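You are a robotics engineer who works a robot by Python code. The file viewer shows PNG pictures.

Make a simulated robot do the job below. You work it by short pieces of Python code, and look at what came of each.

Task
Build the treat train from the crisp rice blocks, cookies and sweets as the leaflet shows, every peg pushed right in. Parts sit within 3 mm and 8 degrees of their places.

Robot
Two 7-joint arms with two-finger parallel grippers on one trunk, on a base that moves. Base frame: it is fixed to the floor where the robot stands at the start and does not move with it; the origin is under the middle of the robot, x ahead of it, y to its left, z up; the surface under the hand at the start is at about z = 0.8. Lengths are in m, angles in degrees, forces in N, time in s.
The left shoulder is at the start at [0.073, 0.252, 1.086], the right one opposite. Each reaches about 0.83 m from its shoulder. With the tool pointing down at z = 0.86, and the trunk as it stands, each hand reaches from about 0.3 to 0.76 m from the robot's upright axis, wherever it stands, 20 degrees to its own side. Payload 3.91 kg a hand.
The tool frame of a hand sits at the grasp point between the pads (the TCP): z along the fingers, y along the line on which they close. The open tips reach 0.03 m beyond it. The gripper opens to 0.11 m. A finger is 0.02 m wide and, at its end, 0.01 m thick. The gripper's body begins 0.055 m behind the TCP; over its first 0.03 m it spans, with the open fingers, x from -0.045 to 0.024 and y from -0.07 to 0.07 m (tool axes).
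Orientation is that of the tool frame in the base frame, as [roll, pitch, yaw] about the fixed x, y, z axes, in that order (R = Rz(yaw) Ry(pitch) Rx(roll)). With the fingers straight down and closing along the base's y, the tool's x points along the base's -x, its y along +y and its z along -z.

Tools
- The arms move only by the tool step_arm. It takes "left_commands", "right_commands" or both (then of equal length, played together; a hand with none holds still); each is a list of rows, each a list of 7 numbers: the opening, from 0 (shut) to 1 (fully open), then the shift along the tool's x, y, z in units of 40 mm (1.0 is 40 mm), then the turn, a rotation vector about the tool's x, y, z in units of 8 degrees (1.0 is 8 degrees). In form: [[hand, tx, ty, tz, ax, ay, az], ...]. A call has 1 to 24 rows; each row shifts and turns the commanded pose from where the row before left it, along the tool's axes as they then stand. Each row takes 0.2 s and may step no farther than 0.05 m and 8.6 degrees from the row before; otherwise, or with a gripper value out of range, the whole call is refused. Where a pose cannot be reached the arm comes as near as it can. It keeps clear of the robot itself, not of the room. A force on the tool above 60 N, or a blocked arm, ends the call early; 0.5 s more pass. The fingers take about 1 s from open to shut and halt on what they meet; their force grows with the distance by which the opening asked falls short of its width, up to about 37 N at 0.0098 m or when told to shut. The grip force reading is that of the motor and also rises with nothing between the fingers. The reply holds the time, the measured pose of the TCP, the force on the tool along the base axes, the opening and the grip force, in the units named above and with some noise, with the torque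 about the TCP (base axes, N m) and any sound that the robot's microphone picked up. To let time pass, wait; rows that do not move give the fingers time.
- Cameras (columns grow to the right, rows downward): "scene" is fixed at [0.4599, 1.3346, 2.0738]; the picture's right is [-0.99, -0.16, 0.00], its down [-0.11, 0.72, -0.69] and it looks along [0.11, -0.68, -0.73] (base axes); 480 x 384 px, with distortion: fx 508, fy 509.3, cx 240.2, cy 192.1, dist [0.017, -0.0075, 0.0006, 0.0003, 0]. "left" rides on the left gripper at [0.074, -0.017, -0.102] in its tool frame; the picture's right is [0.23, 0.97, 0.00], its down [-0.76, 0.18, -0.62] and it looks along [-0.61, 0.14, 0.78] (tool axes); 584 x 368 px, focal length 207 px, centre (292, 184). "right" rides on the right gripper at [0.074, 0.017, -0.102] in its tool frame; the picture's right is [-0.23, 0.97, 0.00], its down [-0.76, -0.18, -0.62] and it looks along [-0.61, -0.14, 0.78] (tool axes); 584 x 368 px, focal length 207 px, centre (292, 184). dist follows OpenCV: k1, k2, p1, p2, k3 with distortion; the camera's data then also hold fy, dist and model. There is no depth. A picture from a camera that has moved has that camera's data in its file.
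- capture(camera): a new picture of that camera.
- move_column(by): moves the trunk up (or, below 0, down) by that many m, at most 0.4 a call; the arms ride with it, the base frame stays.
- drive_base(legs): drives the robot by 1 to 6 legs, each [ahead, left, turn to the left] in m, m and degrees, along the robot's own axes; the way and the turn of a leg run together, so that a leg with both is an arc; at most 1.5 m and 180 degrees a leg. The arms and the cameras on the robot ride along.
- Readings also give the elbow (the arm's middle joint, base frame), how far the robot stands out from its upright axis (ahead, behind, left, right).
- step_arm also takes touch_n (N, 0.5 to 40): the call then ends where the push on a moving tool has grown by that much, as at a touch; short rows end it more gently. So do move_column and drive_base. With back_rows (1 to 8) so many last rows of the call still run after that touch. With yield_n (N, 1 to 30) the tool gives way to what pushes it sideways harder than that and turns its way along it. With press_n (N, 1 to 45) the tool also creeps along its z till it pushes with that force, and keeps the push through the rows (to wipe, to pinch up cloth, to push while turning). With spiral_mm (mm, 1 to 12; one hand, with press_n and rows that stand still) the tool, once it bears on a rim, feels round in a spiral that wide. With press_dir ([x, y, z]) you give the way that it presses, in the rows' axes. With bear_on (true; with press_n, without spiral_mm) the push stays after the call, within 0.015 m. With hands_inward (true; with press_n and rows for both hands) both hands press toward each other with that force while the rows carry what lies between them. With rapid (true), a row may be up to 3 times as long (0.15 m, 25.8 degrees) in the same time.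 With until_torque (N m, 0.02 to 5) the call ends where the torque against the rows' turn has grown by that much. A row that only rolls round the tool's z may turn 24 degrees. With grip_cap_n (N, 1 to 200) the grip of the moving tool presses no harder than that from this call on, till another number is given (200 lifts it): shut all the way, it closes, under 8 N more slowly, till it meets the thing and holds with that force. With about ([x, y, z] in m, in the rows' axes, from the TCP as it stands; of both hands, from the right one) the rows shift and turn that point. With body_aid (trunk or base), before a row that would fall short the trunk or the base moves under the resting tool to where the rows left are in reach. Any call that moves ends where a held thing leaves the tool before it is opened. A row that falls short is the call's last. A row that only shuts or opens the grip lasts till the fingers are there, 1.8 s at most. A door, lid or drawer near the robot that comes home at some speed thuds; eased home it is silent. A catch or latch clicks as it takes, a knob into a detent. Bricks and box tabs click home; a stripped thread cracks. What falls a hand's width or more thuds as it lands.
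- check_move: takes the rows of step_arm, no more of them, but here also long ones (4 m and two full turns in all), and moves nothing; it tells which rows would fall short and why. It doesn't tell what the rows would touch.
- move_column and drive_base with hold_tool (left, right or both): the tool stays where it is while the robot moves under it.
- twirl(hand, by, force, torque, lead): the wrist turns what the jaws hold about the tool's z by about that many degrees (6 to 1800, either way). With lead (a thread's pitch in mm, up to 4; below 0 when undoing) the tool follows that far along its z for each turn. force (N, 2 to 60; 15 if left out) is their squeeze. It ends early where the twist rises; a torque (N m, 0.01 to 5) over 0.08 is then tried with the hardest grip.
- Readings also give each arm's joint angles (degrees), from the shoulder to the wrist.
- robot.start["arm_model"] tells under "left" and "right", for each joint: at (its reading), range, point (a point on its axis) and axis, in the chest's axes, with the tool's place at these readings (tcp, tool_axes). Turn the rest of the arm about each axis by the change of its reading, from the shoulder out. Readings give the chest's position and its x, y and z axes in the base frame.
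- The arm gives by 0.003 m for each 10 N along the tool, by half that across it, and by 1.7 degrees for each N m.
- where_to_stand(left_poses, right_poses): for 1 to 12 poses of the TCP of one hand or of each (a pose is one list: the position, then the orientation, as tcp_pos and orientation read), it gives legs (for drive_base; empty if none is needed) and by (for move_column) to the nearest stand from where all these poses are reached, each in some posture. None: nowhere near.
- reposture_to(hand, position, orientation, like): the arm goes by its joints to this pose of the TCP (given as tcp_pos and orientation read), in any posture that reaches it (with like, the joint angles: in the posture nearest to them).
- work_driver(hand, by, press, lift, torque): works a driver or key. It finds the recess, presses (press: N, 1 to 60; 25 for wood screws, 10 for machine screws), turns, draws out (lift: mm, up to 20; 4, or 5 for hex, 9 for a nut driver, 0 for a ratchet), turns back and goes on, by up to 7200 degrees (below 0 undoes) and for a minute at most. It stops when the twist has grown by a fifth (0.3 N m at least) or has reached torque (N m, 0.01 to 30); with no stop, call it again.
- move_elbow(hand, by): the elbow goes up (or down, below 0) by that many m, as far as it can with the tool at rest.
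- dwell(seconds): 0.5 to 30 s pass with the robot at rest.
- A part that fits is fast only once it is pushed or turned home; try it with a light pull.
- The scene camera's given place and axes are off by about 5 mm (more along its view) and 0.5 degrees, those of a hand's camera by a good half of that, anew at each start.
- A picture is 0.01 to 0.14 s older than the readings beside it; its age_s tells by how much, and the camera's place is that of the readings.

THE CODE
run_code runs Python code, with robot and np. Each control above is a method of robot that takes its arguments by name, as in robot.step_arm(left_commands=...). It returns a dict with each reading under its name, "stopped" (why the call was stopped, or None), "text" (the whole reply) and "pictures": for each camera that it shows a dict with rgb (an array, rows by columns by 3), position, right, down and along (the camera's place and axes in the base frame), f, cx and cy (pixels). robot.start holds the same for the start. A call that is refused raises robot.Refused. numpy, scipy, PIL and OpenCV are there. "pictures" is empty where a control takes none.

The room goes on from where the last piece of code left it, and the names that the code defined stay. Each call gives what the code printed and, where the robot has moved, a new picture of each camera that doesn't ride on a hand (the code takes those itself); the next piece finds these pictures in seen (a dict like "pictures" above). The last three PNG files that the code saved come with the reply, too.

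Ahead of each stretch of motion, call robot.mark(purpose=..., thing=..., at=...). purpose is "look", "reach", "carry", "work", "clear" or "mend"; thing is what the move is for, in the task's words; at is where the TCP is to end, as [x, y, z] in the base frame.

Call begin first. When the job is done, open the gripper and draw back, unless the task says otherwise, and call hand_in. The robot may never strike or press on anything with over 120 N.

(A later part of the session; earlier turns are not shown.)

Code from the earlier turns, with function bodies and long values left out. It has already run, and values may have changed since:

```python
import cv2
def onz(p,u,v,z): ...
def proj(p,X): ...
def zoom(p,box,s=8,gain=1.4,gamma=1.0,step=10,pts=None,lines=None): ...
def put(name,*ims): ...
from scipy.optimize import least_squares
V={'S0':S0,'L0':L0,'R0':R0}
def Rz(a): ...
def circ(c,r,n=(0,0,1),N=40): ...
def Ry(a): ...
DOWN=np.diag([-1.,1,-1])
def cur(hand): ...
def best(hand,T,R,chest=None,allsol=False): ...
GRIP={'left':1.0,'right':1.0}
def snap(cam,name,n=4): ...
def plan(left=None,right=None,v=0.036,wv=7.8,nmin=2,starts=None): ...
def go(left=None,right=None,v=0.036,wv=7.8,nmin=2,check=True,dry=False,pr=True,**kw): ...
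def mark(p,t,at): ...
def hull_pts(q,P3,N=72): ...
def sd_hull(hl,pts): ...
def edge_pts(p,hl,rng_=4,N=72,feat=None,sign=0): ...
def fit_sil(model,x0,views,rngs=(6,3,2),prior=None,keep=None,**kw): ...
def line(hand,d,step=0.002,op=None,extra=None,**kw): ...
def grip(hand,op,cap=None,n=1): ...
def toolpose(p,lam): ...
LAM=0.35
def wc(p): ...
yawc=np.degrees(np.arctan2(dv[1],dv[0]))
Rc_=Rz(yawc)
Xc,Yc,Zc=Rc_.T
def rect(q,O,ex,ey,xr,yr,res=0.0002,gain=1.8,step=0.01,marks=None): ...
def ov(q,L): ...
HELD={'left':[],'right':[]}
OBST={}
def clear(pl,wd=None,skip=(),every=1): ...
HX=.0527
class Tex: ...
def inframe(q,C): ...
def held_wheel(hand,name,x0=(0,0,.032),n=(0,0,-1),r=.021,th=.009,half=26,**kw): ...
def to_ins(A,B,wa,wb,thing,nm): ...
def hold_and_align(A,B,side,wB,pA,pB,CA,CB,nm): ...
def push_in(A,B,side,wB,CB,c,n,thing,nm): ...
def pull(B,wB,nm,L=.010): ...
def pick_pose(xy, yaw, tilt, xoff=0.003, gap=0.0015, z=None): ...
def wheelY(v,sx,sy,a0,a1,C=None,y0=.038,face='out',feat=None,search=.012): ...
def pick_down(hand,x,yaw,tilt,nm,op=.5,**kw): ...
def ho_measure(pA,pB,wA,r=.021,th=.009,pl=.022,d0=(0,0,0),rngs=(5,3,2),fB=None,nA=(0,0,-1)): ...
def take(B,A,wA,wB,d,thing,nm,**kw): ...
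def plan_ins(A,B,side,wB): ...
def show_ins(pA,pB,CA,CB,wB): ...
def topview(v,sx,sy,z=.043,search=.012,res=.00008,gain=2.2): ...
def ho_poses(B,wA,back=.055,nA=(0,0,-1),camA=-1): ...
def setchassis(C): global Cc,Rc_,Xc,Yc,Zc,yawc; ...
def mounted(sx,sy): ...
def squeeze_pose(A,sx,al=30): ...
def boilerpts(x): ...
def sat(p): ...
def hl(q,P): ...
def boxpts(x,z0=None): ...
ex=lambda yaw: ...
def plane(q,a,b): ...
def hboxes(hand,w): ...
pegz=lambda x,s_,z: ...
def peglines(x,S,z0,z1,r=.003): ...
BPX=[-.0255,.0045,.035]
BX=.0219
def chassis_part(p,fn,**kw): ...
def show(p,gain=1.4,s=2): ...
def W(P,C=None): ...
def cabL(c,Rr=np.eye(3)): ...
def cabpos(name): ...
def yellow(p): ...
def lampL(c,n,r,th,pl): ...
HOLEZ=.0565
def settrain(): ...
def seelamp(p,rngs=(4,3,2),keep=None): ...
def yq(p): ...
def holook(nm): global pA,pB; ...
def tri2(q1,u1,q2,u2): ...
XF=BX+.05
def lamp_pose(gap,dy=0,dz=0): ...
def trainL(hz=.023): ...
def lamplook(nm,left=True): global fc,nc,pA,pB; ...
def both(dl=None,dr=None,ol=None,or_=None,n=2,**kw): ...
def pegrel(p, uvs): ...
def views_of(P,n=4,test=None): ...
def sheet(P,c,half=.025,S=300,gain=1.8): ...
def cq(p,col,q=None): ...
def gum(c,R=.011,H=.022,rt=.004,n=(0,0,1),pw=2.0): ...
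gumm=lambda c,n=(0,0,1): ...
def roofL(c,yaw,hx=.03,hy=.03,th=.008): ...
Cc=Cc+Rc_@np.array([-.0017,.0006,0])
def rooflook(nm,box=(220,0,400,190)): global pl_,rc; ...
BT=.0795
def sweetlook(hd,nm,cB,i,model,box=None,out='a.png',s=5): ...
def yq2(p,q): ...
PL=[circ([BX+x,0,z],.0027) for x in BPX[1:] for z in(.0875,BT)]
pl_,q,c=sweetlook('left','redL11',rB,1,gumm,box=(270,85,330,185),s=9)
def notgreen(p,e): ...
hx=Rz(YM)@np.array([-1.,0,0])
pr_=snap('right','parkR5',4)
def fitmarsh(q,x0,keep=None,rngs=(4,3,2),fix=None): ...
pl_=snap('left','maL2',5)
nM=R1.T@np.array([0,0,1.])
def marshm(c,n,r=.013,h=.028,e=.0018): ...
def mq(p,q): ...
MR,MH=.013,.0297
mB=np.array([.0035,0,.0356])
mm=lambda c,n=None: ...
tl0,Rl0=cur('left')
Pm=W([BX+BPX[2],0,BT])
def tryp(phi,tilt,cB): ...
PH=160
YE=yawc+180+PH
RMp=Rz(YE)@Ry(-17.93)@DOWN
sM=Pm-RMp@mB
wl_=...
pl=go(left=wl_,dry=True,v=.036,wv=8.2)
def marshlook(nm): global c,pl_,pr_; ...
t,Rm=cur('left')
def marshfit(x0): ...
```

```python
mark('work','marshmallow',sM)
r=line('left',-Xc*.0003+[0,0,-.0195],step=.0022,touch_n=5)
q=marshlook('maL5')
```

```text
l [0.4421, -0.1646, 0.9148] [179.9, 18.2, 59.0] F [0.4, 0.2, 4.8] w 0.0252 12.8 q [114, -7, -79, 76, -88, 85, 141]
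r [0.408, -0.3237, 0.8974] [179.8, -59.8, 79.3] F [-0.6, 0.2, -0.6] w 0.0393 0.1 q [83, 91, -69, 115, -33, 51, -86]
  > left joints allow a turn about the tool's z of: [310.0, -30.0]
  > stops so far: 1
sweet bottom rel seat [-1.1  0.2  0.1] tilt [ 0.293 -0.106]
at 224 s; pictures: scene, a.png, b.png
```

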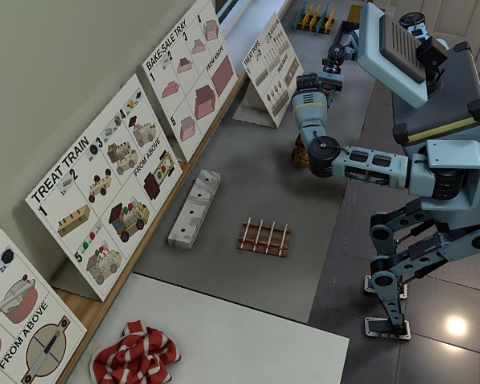

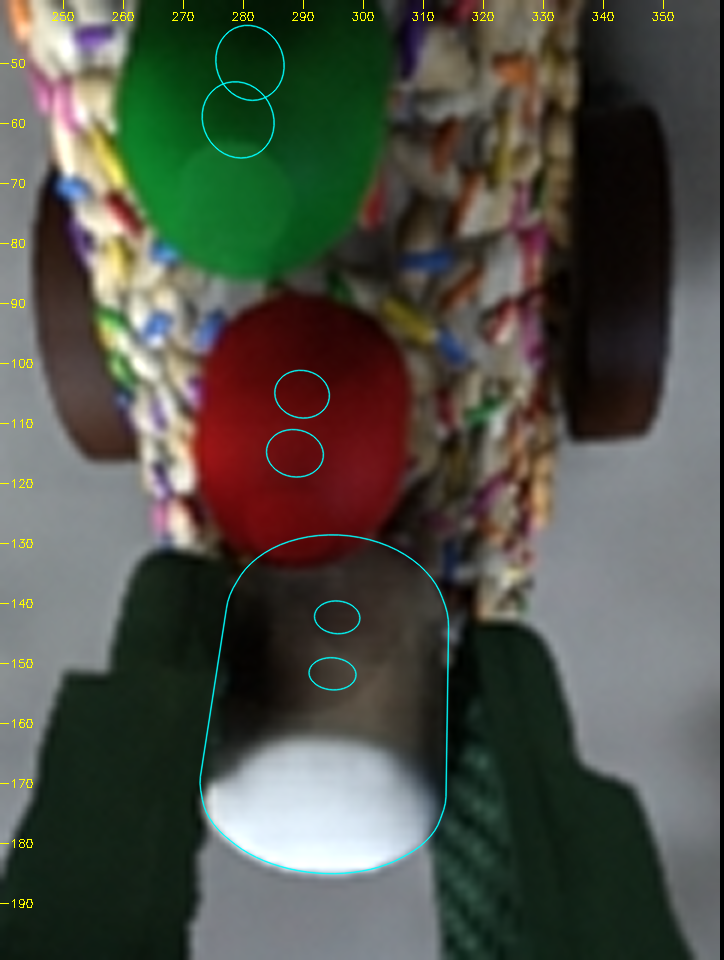

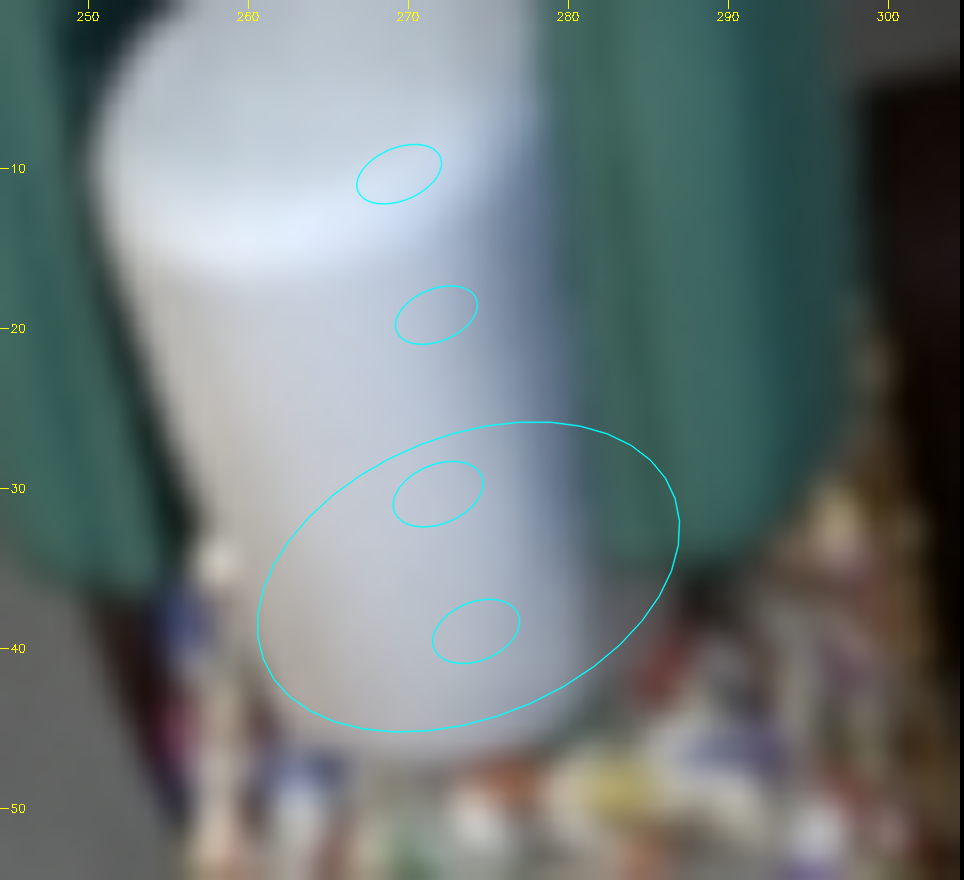

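```python
r=line('left',[0,0,-.0016],step=.001,extra=[(0,0,0)]*2)
q=marshlook('maL6')
def wheelm(sx,sy,y,tilt,yaw,z=.0213,r=.021,th=.010,e=.002,dx=0):
    # y: centre's distance from the middle plane; tilt>0: top leans out
    n=np.array([np.sin(yaw),sy*np.cos(tilt)*np.cos(yaw),-np.sin(tilt)]); c=np.array([sx*HX+dx,sy*y,z])
    return marshm(c-n*th/2,n,r,th,e)
def wq(v,C=None):
    p=V[v]; q=inframe(wc(p),C or (Cc,Rc_)); return q
ims=[]
for v in('redL5','maL3','parkR5'):
    q=wq(v); print(v,np.round(q['position'],3))
    for sy in(1,-1):
        P=wheelm(1,sy,.0334,0,0); uv=proj(q,P); b=(int(uv[:,0].min()-8),max(0,int(uv[:,1].min()-6)),int(uv[:,0].max()+8),int(uv[:,1].max()+6))
        ims.append(zoom(V[v],b,7,2.2,lines=hl(q,P)))
put('a.png',*ims[:4]); put('b.png',*ims[4:])
```

```text
l [0.4421, -0.1646, 0.9148] [179.9, 18.3, 59.0] F [0.5, -1.0, 6.4] w 0.0252 11.9 q [114, -7, -79, 76, -88, 85, 141]
r [0.4078, -0.3236, 0.8973] [179.8, -59.8, 79.3] F [-0.3, 0.1, 0.8] w 0.0393 0.1 q [83, 91, -69, 115, -33, 51, -86]
  > left joints allow a turn about the tool's z of: [310.0, -30.0]
  > stops so far: 1
sweet bottom rel seat [-1.1  0.2  0.1] tilt [ 0.295 -0.107]
redL5 [0.096 0.019 0.223]
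maL3 [-0.048  0.018  0.218]
parkR5 [0.262 0.02  0.21 ]
at 225 s; pictures: scene, a.png, b.png
```

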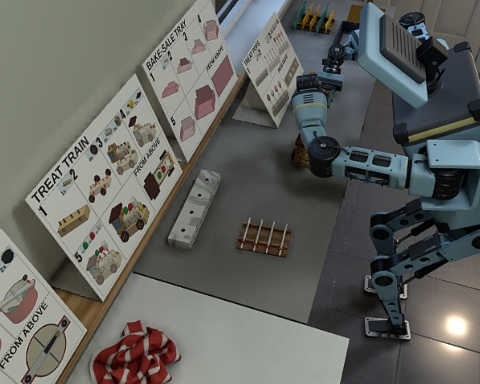

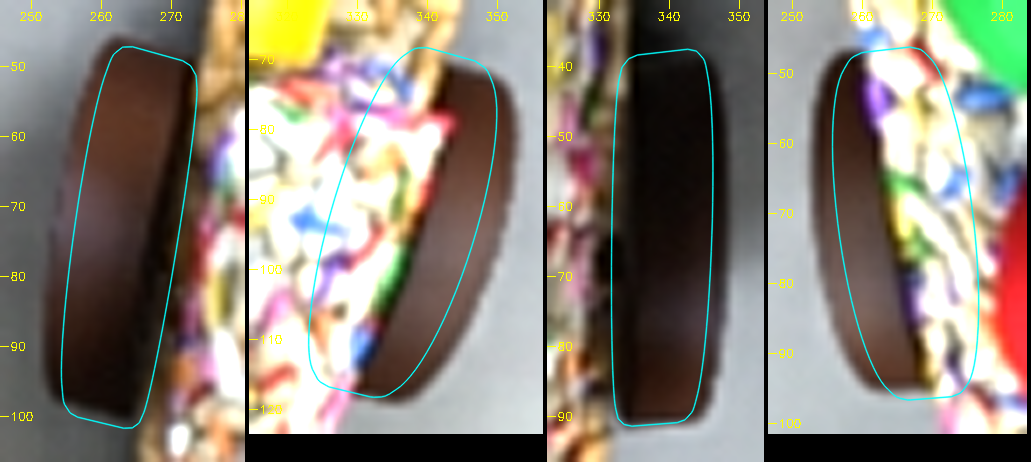

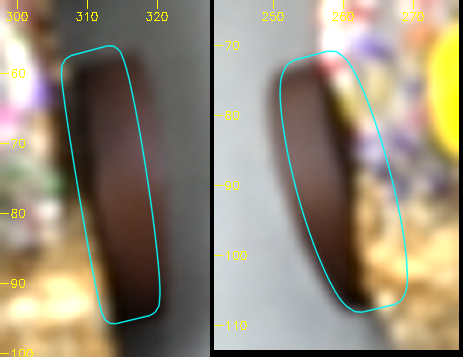

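```python
HELD['left']=[]; OBST['marshm']=(W([BX+BPX[2],0,BT+.015]),np.array([.012,.012,.015]),Rc_@Rz(-20))
tl0,Rl0=cur('left'); RE=Rz(YE)@Ry(-8)@DOWN; tE=W([-.13,0,.185])
wl_=[(tl0+[0,0,.062],Rl0,.4),(tE,RE,.8)]
G0=dict(GRIP); GRIP.update(left=.38)
pl=go(left=wl_,dry=True,v=.03); clear(pl); GRIP.update(G0)
mark('clear','marshmallow',tE)
r=grip('left',.38)
r=go(left=wl_,v=.03)
pl_=snap('left','endL',6); pr_=snap('right','endR',6); ps_=snap('scene','endS',6)
put('a.png',zoom(pl_,(200,20,400,220),5,1.5)); put('b.png',zoom(pr_,(225,0,335,130),8,1.4)); put('c.png',zoom(ps_,(275,110,340,180),14,1.6))
```

```text
10 rows: every row is in reach
{'hands': (103, 0), 'l-boiler': (15, 0), 'l-bpegs': (14, 0), 'l-redm': (7, 0), 'l-marshm': (9, 0)}
l [0.4422, -0.1645, 0.9148] [-179.9, 18.0, 58.9] F [-0.1, 0.4, -0.6] w 0.0423 0.0 q [114, -7, -79, 76, -88, 85, 141]
r [0.4081, -0.3237, 0.8973] [179.8, -59.8, 79.3] F [0.6, 0.3, -0.2] w 0.0393 0.1 q [83, 91, -69, 115, -33, 51, -86]
  > left joints allow a turn about the tool's z of: [310.0, -30.0]
  > stops so far: 1
l [0.4715, 0.0109, 0.9846] [179.7, 7.9, 59.5] F [-0.3, 0.4, 0.0] w 0.088 0.2 q [121, 17, -75, 96, -83, 99, 140]
r [0.4081, -0.3236, 0.8973] [179.8, -59.8, 79.3] F [-0.1, 0.2, -0.4] w 0.0393 0.1 q [83, 91, -69, 115, -33, 51, -86]
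  > left joints allow a turn about the tool's z of: [310.0, -30.0]
  > stops so far: 1
at 228 s; pictures: scene, a.png, b.png, c.png
```

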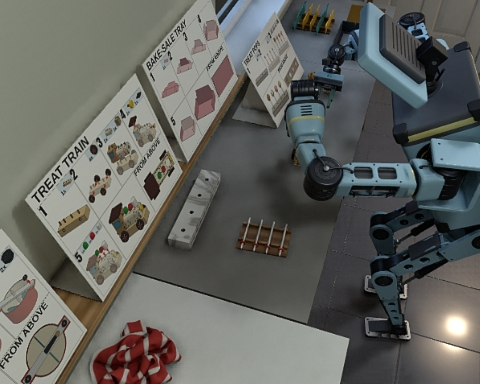

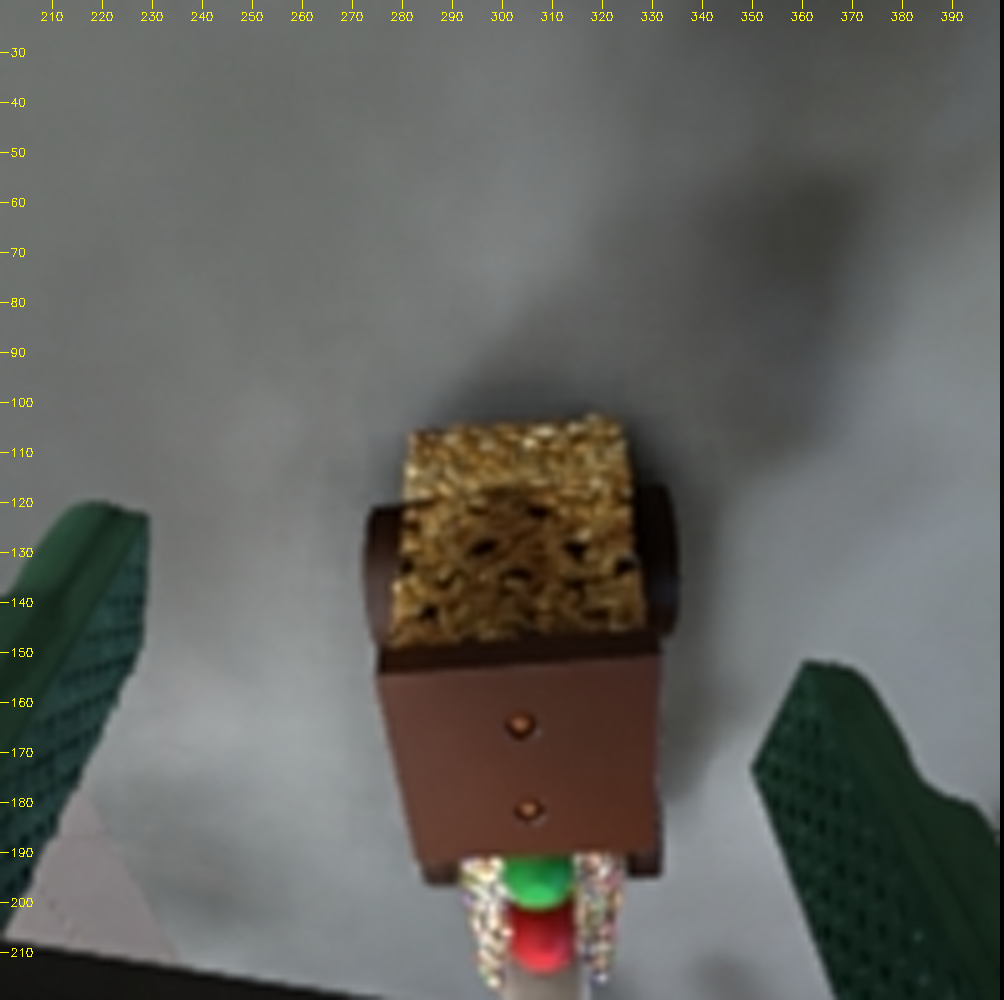

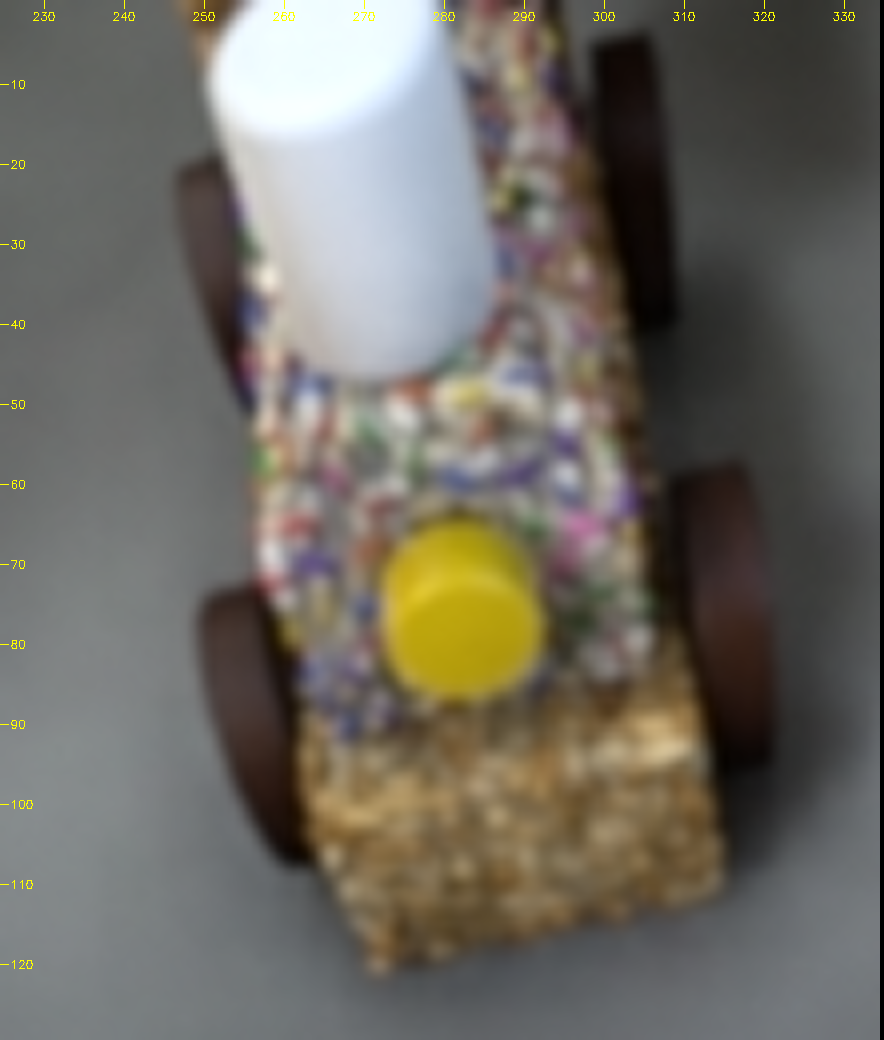

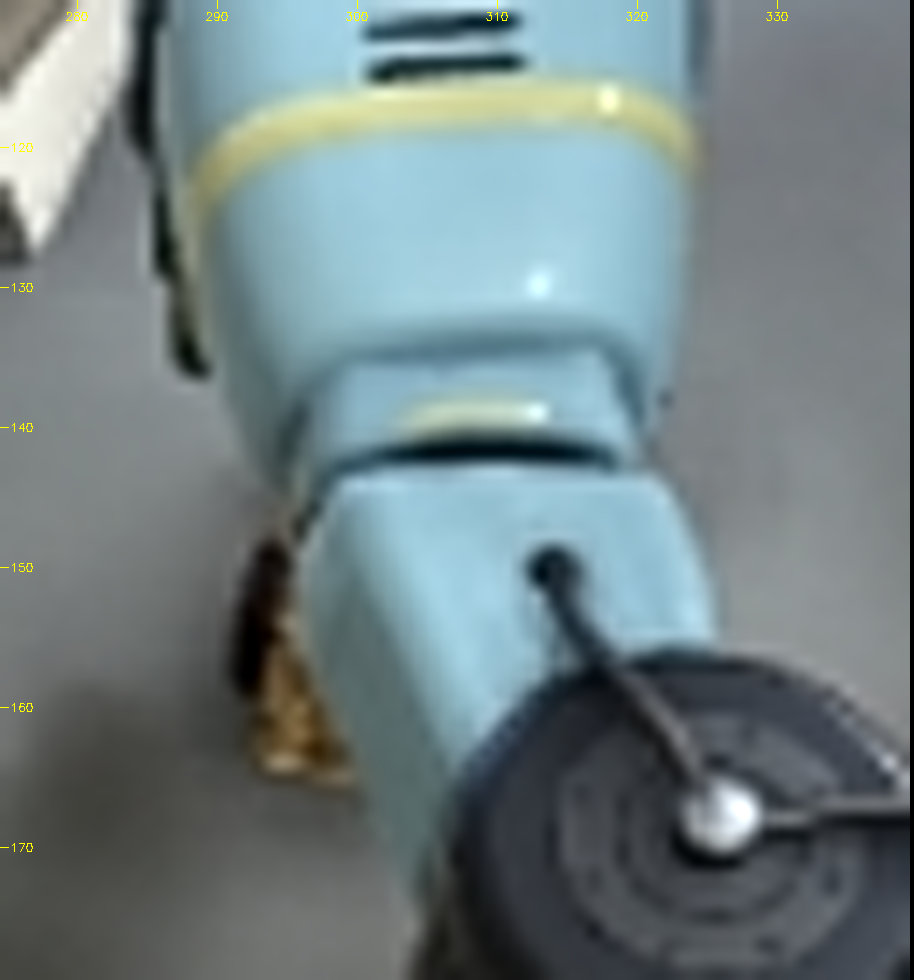

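```python
def axlefit(sx,views,box_only=None):
    Q=[wq(v) for v in views]; n=len(Q)
    def models(x,i):
        off=np.array([x[4+2*i],x[5+2*i],0]); return [wheelm(sx,sy,x[k],x[2+k]*10,0)+off for k,sy in enumerate((1,-1))]
    x=np.array([.0345,.0345,.003,.003]+[0,0]*n); x0=x.copy()
    for rg in(3,2,2):
        E=[]
        for i,q in enumerate(Q):
            q2=dict(q); q2['flt']=np.log(q['flt']+10)*60; e=[]
            for k,(sy,P) in enumerate(zip((1,-1),models(x,i))):
                ee=edge_pts(q2,hull_pts(q,P),rg,N=120,sign=1)
                Y=np.array([onz(q,*u,.03)[1] for u in ee])*sy
                # keep the outer side only: edge points whose ray passes outside the wheel's middle plane
                uvc=proj(q,np.array([[sx*HX,sy*.036,.021],[sx*HX,sy*.046,.021]])); d=(uvc[1]-uvc[0]); d/=np.linalg.norm(d)
                h=hull_pts(q,P); c=h.mean(0); ax=np.linalg.svd(h-c)[2][1]; ax*=np.sign(ax@d)
                e.append(ee[((ee-c)@ax>.25*np.abs((h-c)@ax).max())&(ee[:,1]>2)])
            E.append(e)
        def f(y):
            o=[sd_hull(hull_pts(q,P),e) for i,q in enumerate(Q) for P,e in zip(models(y,i),E[i]) if len(e)]
            return np.concatenate(o+[y[4:]/.0007*.5])
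        s=least_squares(f,x,loss='cauchy',f_scale=.3,x_scale=1e-3); x=s.x
    print(views,'centres',np.round(x[:2]*1000,1),'mean',round(x[:2].mean()*1000,2),'lean',np.round(np.degrees(x[2:4]*10),1),'off',np.round(x[4:]*1000,1),round(np.median(np.abs(s.fun)),2))
    ims=[]
    for i,(v,q) in enumerate(zip(views,Q)):
        for P,e in zip(models(x,i),E[i]):
            uv=proj(q,P); b=(int(uv[:,0].min()-6),max(0,int(uv[:,1].min()-5)),int(uv[:,0].max()+6),int(uv[:,1].max()+5))
            ims.append(zoom(V[v],b,7,2.2,lines=hl(q,P),pts=e[::2] if len(e) else None))
    return ims
put('a.png',*axlefit(1,['redL5','maL3','endR']))
put('b.png',*axlefit(-1,['endL','endR']))
print(list(V.keys()))
```

```text
['redL5', 'maL3', 'endR'] centres [34.  34.2] mean 34.13 lean [5.5 7.5] off [ 0.6 -0.  -0.6 -0.3  0.7  0.3] 0.21
['endL', 'endR'] centres [34.6 34.2] mean 34.39 lean [4.6 7. ] off [ 0.7  0.1  2.3 -0.1] 0.18
['S0', 'L0', 'R0', 'L1', 'L2', 'L3', 'S1', 'L4', 'L5', 'L6', 'R1', 'L7', 'R2', 'L8', 'R3', 'L9', 'R4', 'L10', 'R5', 'L11', 'R6', 'L12', 'R7', 'L13', 'R8', 'L14', 'R9', 'R10', 'R11', 'R12', 'L15', 'R13', 'R14', 'R15', 'L16', 'H2a', 'H2b', 'H2c', 'H2d', 'I2a', 'I2b', 'I2c', 'I2d', 'I2e', 'I2f', 'I2g', 'I2h', 'I2i', 'I2j', 'I2k', 'I2l', 'I2m', 'I2n', 'I2o', 'L20', 'R20', 'L21', 'L22', 'L23', 'R21', 'H3a', 'H3b', 'H3c', 'H3d', 'I3a', 'I3b', 'I3c', 'I3d', 'I3e', 'I3f', 'I3g', 'R22', 'L24', 'R23', 'R24', 'R25', 'L25', 'H4a', 'H4b', 'H4c', 'H4d', 'I4a', 'I4b', 'I4c', 'I4d', 'I4e', 'I4f', 'I4g', 'Q1', 'Q2', 'Q3', 'B1', 'K1', 'S2', 'B2', 'K2', 'B3', 'K3', 'B4', 'B5', 'B6', 'B7', 'B8', 'B9', 'cabL0', 'cabR0', 'cabS0', 'cabL1', 'cabL2', 'cabL3', 'cabL4', 'cabL5', 'lampL0', 'lampL1', 'lampL2', 'lampL3', 'lhA0', 'lhB0', 'lh1A', 'lh1B', 'lh2A', 'lh2B', 'lh3A', 'lh3B', 'li0B', 'li0A', 'li1B',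 'li1A', 'li2B', 'li2A', 'li3B', 'li3A', 'li4B', 'li4A', 'li5B', 'li5A', 'roofL0', 'grR0', 'S9', 'roofL1', 'grR1', 'roofL2', 'grR2', 'roofL3', 'roofL4', 'roofL5', 'roofL6', 'roofL7', 'roofL8', 'grR3', 'redL0', 'grR4', 'redL1', 'grR5', 'redL2', 'grR6', 'grR7', 'redL3', 'parkR0', 'redL4', 'redL5', 'redL6', 'parkR1', 'redL8', 'parkR2', 'redL9', 'parkR3', 'redL10', 'parkR4', 'redL11', 'maL0', 'parkR5', 'maL1', 'maL2', 'maL3', 'maL3R', 'maL4', 'maL4R', 'maL5', 'maL5R', 'maL6', 'maL6R', 'endL', 'endR', 'endS']
at 228 s; pictures: a.png, b.png
```

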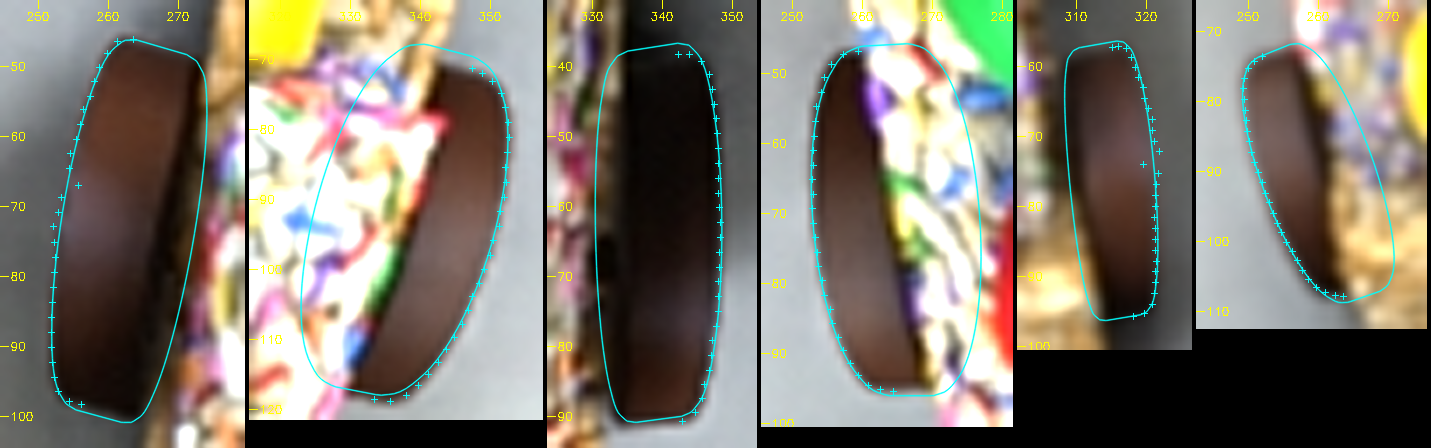

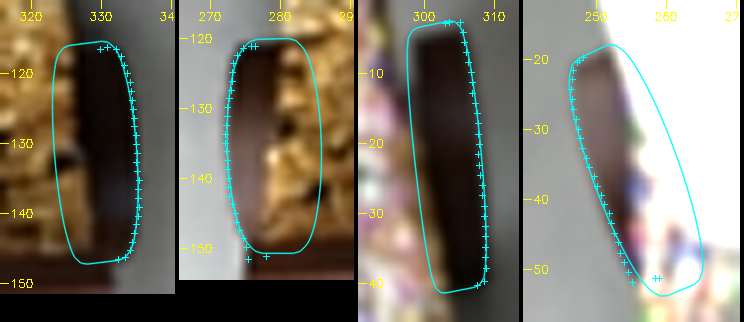

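```python
put('a.png',zoom(V['H3b'],(235,80,345,190),5,2.4),zoom(V['H4d'],(235,95,345,205),5,2.4))
put('b.png',zoom(V['redL5'],(245,38,285,106),12,3),zoom(V['maL3'],(325,30,355,98),12,4),zoom(V['endR'],(302,50,328,100),16,3.5))
for v in('Q1','Q2','Q3','I4f','I4g','B5','B6','B7','B8','B9'): print(v,V[v]['cam'],np.round(wq(v)['position'],3),V[v].get('w'))
```

```text
Q1 right [0.052 0.021 0.16 ] 0.0768
Q2 right [0.052 0.021 0.16 ] 0.0928
Q3 left [-0.134  0.028  0.198] 0.0483
I4f left [-0.107  0.025  0.129] 0.0404
I4g right [0.003 0.015 0.159] 0.0966
B5 right [-0.048  0.023  0.191] 0.0454
B6 right [-0.047  0.021  0.19 ] 0.0454
B7 right [-0.048  0.019  0.174] 0.0454
B8 right [-0.048  0.019  0.174] 0.0454
B9 right [-0.049  0.019  0.17 ] 0.0663
at 228 s; pictures: a.png, b.png
```

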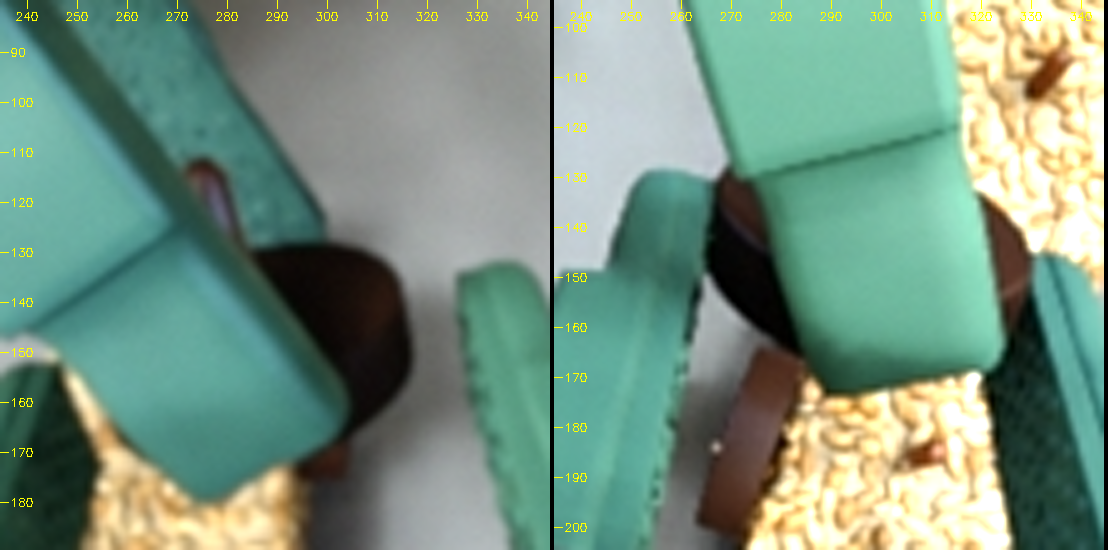

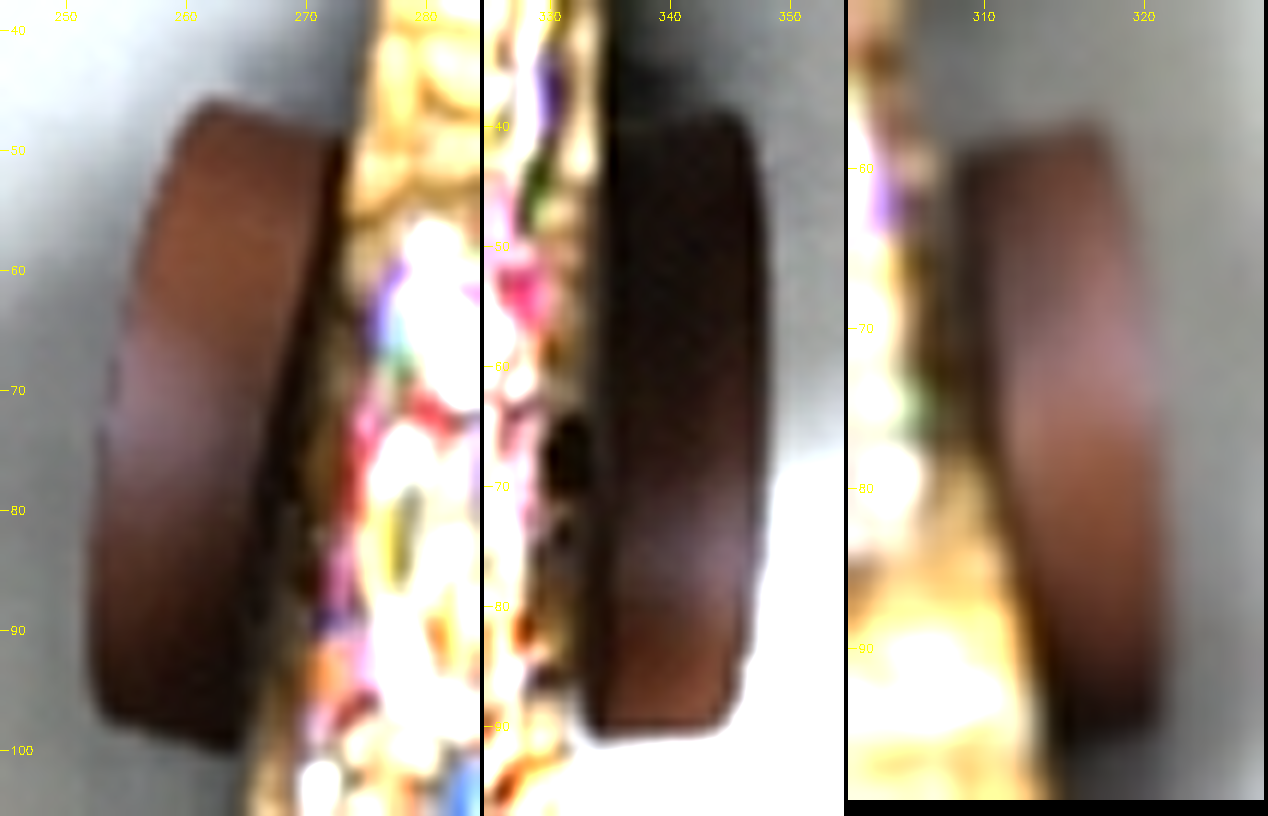

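```python
def axlefit(sx,views,e_=.0004,r_=.0207,pr=.0007):
    Q=[wq(v) for v in views]; n=len(Q)
    def models(x,i):
        off=np.array([x[6+2*i],x[7+2*i],0]); return [wheelm(sx,sy,x[k],x[2+k]*10,x[4+k]*10,r=r_,z=.021,e=e_)+off for k,sy in enumerate((1,-1))]
    x=np.array([.0345,.0345,.003,.003,0,0]+[0,0]*n)
    for rg in(4,3,2,2):
        E=[]
        for i,q in enumerate(Q):
            e=[]
            for k,(sy,P) in enumerate(zip((1,-1),models(x,i))):
                h=hull_pts(q,P); ee=edge_pts(q,h,rg,N=120,sign=1)
                uvc=proj(q,np.array([[sx*HX,sy*.036,.021],[sx*HX,sy*.046,.021]])); d=(uvc[1]-uvc[0]); d/=np.linalg.norm(d)
                c=h.mean(0); ax=np.linalg.svd(h-c)[2][1]; ax*=np.sign(ax@d)
                ee=ee[((ee-c)@ax>.1*np.abs((h-c)@ax).max())&(ee[:,1]>2)]
                e.append(ee[notgreen(V[views[i]],ee)] if len(ee) else ee)
            E.append(e)
        def f(y):
            o=[sd_hull(hull_pts(q,P),e) for i,q in enumerate(Q) for P,e in zip(models(y,i),E[i]) if len(e)]
            return np.concatenate(o+[y[6:]/pr*.5,y[4:6]/.002*.5])
        s=least_squares(f,x,loss='cauchy',f_scale=.3,x_scale=1e-3); x=s.x
    print(views,'centres',np.round(x[:2]*1000,1),'mean',round(x[:2].mean()*1000,2),'lean',np.round(np.degrees(x[2:4]*10),1),'toe',np.round(np.degrees(x[4:6]*10),1),'off',np.round(x[6:]*1000,1),round(np.median(np.abs(s.fun)),2))
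    ims=[]
    for i,(v,q) in enumerate(zip(views,Q)):
        for P,e in zip(models(x,i),E[i]):
            uv=proj(q,P); b=(max(0,int(uv[:,0].min()-6)),max(0,int(uv[:,1].min()-5)),int(uv[:,0].max()+6),int(uv[:,1].max()+5))
            ims.append(zoom(V[v],b,7,2.2,lines=hl(q,P),pts=e[::2] if len(e) else None))
    return ims
put('a.png',*axlefit(1,['redL5','maL3','endR']))
_=axlefit(1,['redL3','maL4','parkR0'])
put('b.png',*axlefit(-1,['endL','endR']))
_=axlefit(1,['cabR0','li2B','li2A'],pr=.002)
_=axlefit(-1,['cabR0','cabL0'],pr=.002)
put('c.png',*axlefit(1,['Q3'],pr=.003))
```

```text
['redL5', 'maL3', 'endR'] centres [33.9 34.4] mean 34.18 lean [5.4 6.2] toe [-0.   0.3] off [ 0.4 -0.  -0.5 -0.2  0.7  0.3] 0.16
['redL3', 'maL4', 'parkR0'] centres [34.1 34.2] mean 34.15 lean [5.2 6.1] toe [0.1 0.9] off [ 0.6  0.  -1.  -0.3  2.1  0.2] 0.11
['endL', 'endR'] centres [35.  34.7] mean 34.85 lean [3.8 4.4] toe [1.6 0.3] off [ 1.7 -0.1  2.9  0.1] 0.1
['cabR0', 'li2B', 'li2A'] centres [34.3 34.1] mean 34.24 lean [4.8 5. ] toe [0.3 1. ] off [ 1.3 -0.2  2.7 -0.2  2.   0.4] 0.2
['cabR0', 'cabL0'] centres [33.4 35.1] mean 34.26 lean [4.5 6.9] toe [ 0.1 -1.4] off [ 3.1  0.   3.4 -0. ] 0.11
['Q3'] centres [35.  33.8] mean 34.45 lean [4.1 0.5] toe [0.4 0.1] off [3.3 0. ] 0.1
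at 228 s; pictures: a.png, b.png, c.png
```

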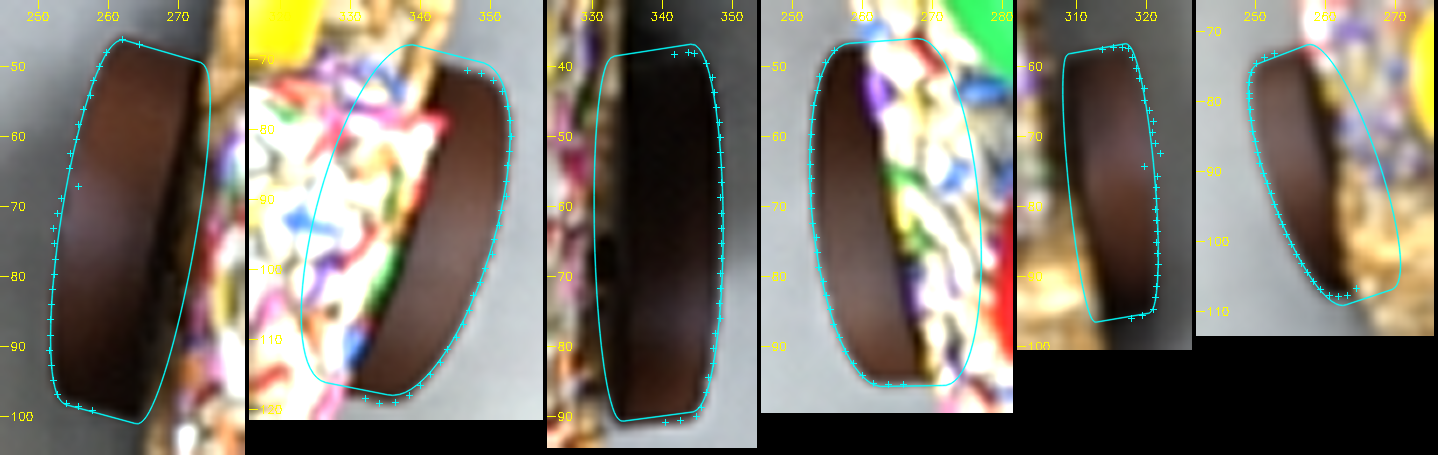

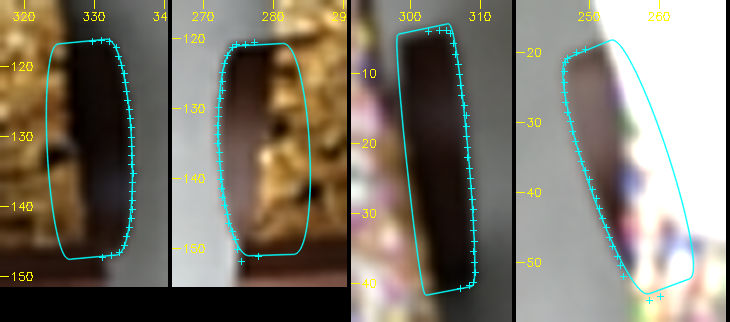

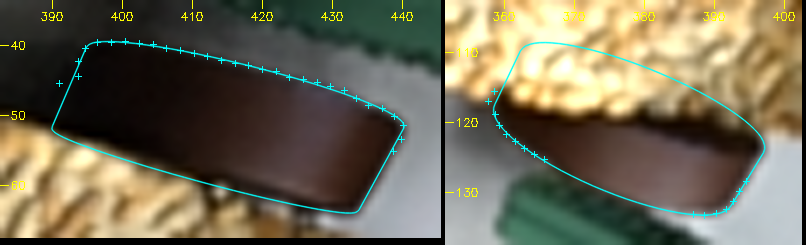

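```python
def lampm(x): 
    n=np.array([np.cos(x[3]*10),x[4]*10,-np.sin(x[3]*10)]); return marshm(x[:3],n/np.linalg.norm(n),.0098,.009,.0008)
for vs in(('redL11','endR'),('redL3','parkR0')):
    x,E,m=fit_sil(lampm,[XF+.002,0,HOLEZ-.001,0,0],[yq2(V[v],wq(v)) for v in vs],rngs=(3,2,2),sign=1); print(vs,np.round((x[:3]-[XF,0,HOLEZ])*1000,1),np.round(np.degrees(x[3:]*10),1),round(m,2))
tl0,Rl0=cur('left'); tr0,Rr0=cur('right')
wl_=[(np.array([.47,.20,1.0]),Rl0,1.0)]; wr_=[(tr0+Xc*.02+[0,0,.055],Rr0,1.0)]
pl=go(left=wl_,right=wr_,dry=True,v=.036); clear(pl)
mark('clear','treat train',wl_[0][0])
r=go(left=wl_,right=wr_,v=.036)
ps_=snap('scene','endS2',8); pr_=snap('right','endR2',6); pl_=snap('left','endL2',6)
put('a.png',zoom(ps_,(280,112,335,175),14,1.7),zoom(pr_,(235,0,320,120),7,1.4))
S0=V['S0']['flt']; d=np.abs(ps_['flt']-S0).sum(-1)
put('b.png',cv2.resize(np.clip(S0*1.3,0,255).astype(np.uint8),None,fx=1.6,fy=1.6,interpolation=cv2.INTER_CUBIC),cv2.resize(np.clip(ps_['flt']*1.3,0,255).astype(np.uint8),None,fx=1.6,fy=1.6,interpolation=cv2.INTER_CUBIC))
put('c.png',cv2.resize(np.repeat(np.clip(d*2,0,255).astype(np.uint8)[...,None],3,-1),None,fx=2,fy=2))
```

```text
('redL11', 'endR') [ 3.7 -0.9  0.2] [ 1.1 -0.2] 0.2
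('redL3', 'parkR0') [ 1.8 -0.3 -2.4] [-0.2  0.3] 0.15
7 rows: every row is in reach
{'hands': (301, 0)}
l [0.4709, 0.1985, 1.0006] [179.9, 8.0, 59.6] F [-0.2, -1.0, -0.4] w 0.1082 0.0 q [122, 46, -73, 108, -77, 102, 125]
r [0.4054, -0.3438, 0.9525] [179.7, -59.5, 79.3] F [-0.8, 0.2, -0.7] w 0.1101 0.1 q [86, 95, -64, 115, -31, 58, -81]
  > left joints allow a turn about the tool's z of: [290.0, -50.0]
  > right joints allow a turn about the tool's z of: [320.0, -90.0]
  > stops so far: 1
at 230 s; pictures: scene, a.png, b.png, c.png
```

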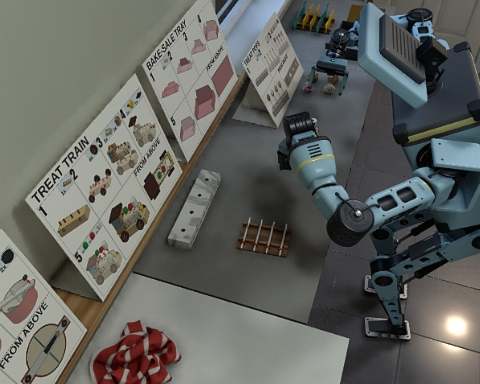

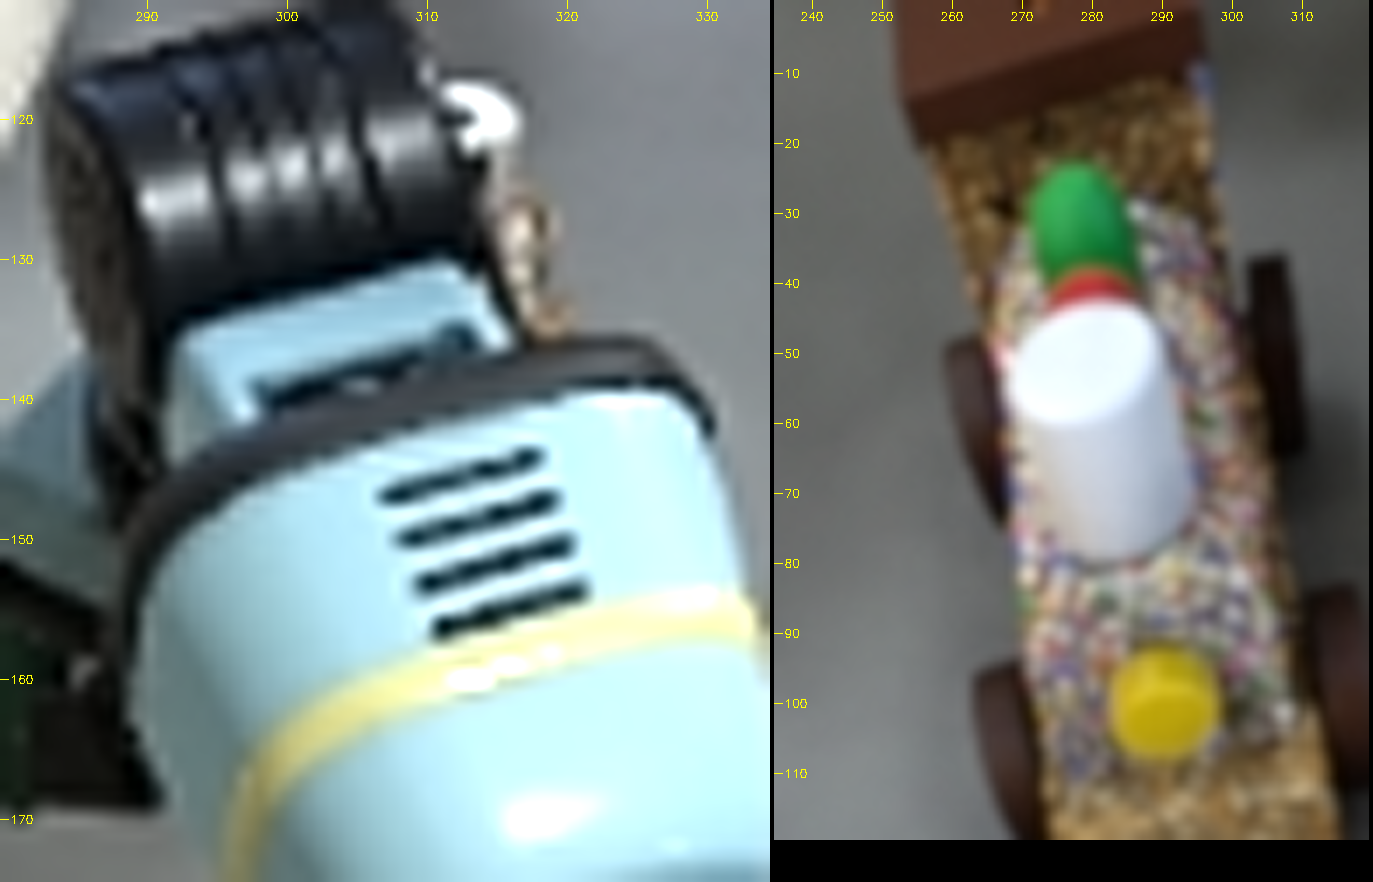

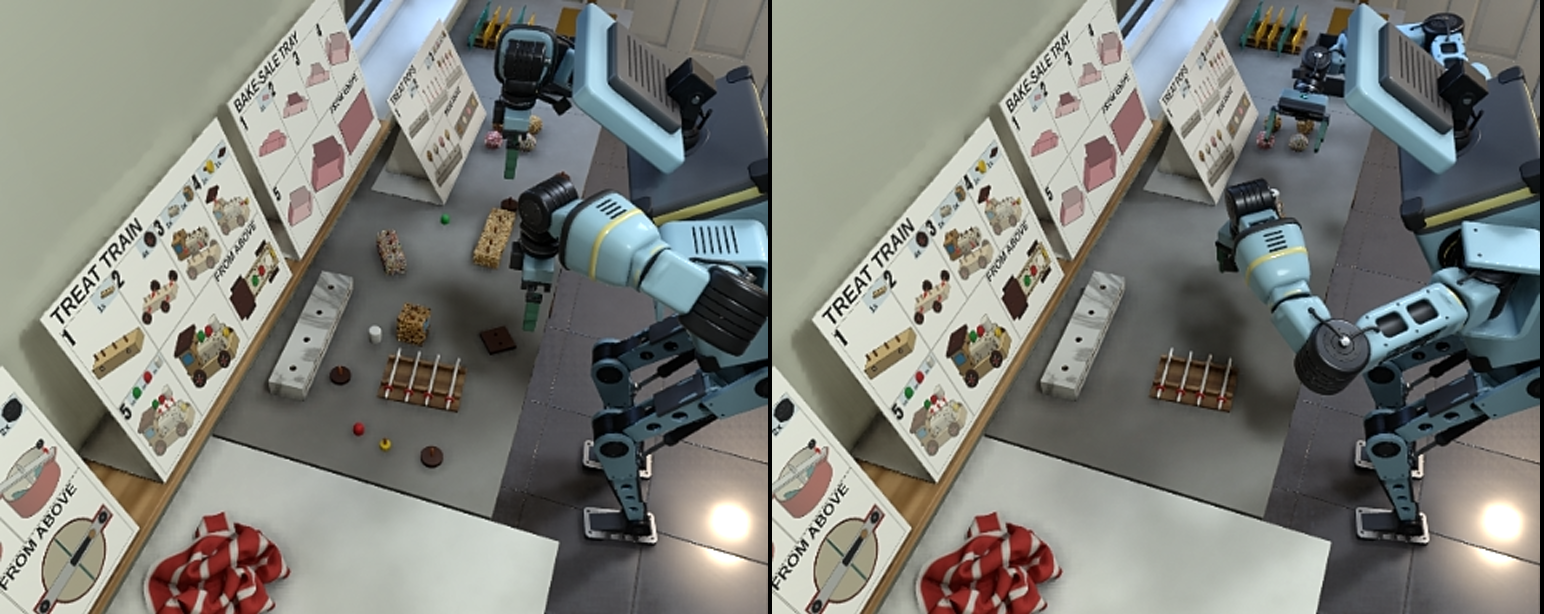

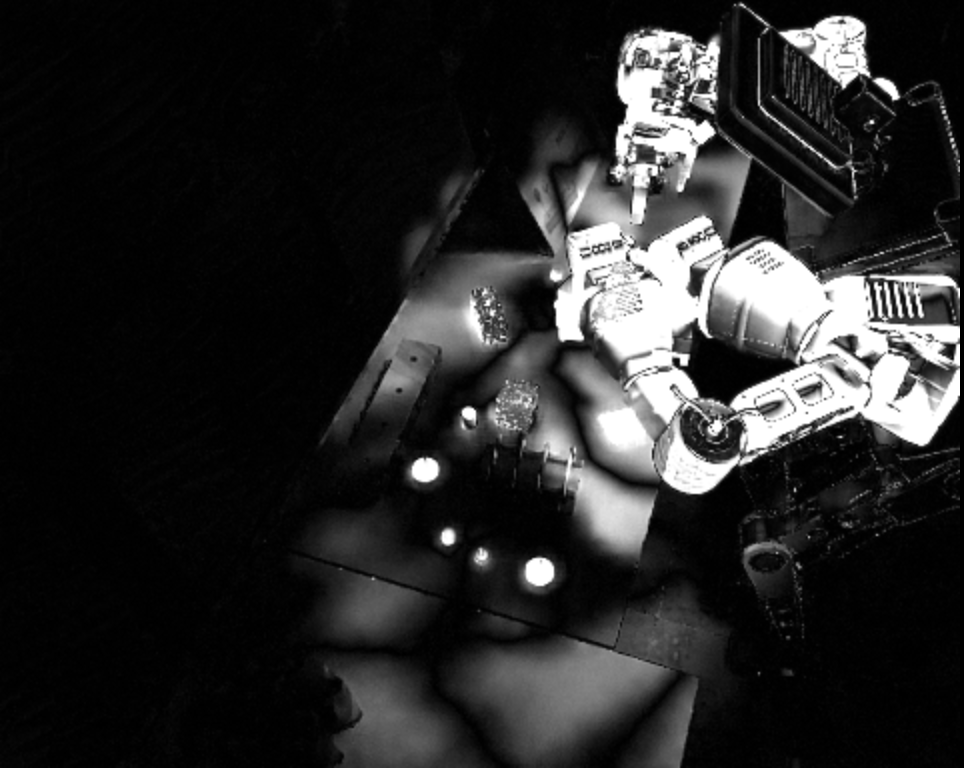

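```python
ims=[]
for v in('redL3','redL5','redL9','redL11'):
    q=wq(v); x,E,m=fit_sil(lambda x:marshm([x[0],x[1],.0555],(1,0,0),.0098,.009,.0008),[XF+.002,0],[yq2(V[v],q)],rngs=(4,2,2),sign=1)
    a=rect(q,np.array([0,0,.078]),np.array([0,-1.,0]),np.array([1.,0,0]),(-.016,.016),(.04,.072),.0001,gain=1.3,step=1)
    if v=='redL3': A0=cv2.cvtColor(a,cv2.COLOR_RGB2GRAY).astype(np.float32)
    g=cv2.cvtColor(a,cv2.COLOR_RGB2GRAY).astype(np.float32); rs=cv2.matchTemplate(g,A0[40:-40,40:-40],cv2.TM_CCOEFF_NORMED); j,i=np.unravel_index(rs.argmax(),rs.shape)
    dX=-(j-40)*.1; print(v,'lamp X-XF',round((x[0]-XF)*1000,2),'boiler shift',round(dX,2),'lamp rel boiler',round((x[0]-XF)*1000-dX,2),round(rs.max(),2))
# right camera, same pose, early and late
for v in('parkR0','parkR2','parkR4','parkR5','endR'):
    f=V[v]['flt'].astype(np.float32); up=cv2.resize(f,None,fx=10,fy=10,interpolation=cv2.INTER_CUBIC)
    if v=='parkR0': U0=up
    o=[]
    for b in((276,50,304,63),(272,66,294,88),(268,92,310,112)):
        T=U0[b[1]*10:b[3]*10,b[0]*10:b[2]*10]; S=up[b[1]*10-25:b[3]*10+25,b[0]*10-25:b[2]*10+25]; rs=cv2.matchTemplate(S,T,cv2.TM_CCOEFF_NORMED); j,i=np.unravel_index(rs.argmax(),rs.shape); o.append(((i-25)/10,(j-25)/10))
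    print(v,'px shift boiler,lamp,chassis',[(float(a),float(b)) for a,b in o])
put('a.png',zoom(pr_,(235,0,335,150),6,1.4),zoom(pl_,(250,130,370,260),6,1.6))
```

```text
redL3 lamp X-XF 1.95 boiler shift 0.0 lamp rel boiler 1.95 1.0
redL5 lamp X-XF 1.84 boiler shift 0.0 lamp rel boiler 1.84 0.87
redL9 lamp X-XF 3.15 boiler shift 1.3 lamp rel boiler 1.85 0.86
redL11 lamp X-XF 3.61 boiler shift 1.6 lamp rel boiler 2.01 0.87
parkR0 px shift boiler,lamp,chassis [(0.0, 0.0), (0.0, 0.0), (0.0, 0.0)]
parkR2 px shift boiler,lamp,chassis [(0.1, -0.5), (0.1, -0.3), (0.1, -0.3)]
parkR4 px shift boiler,lamp,chassis [(0.2, 0.3), (0.2, 0.4), (0.3, -0.2)]
parkR5 px shift boiler,lamp,chassis [(0.1, 0.2), (0.0, 0.3), (0.0, -0.2)]
endR px shift boiler,lamp,chassis [(0.0, -0.2), (0.0, 0.0), (0.1, -0.2)]
at 230 s; pictures: a.png
```

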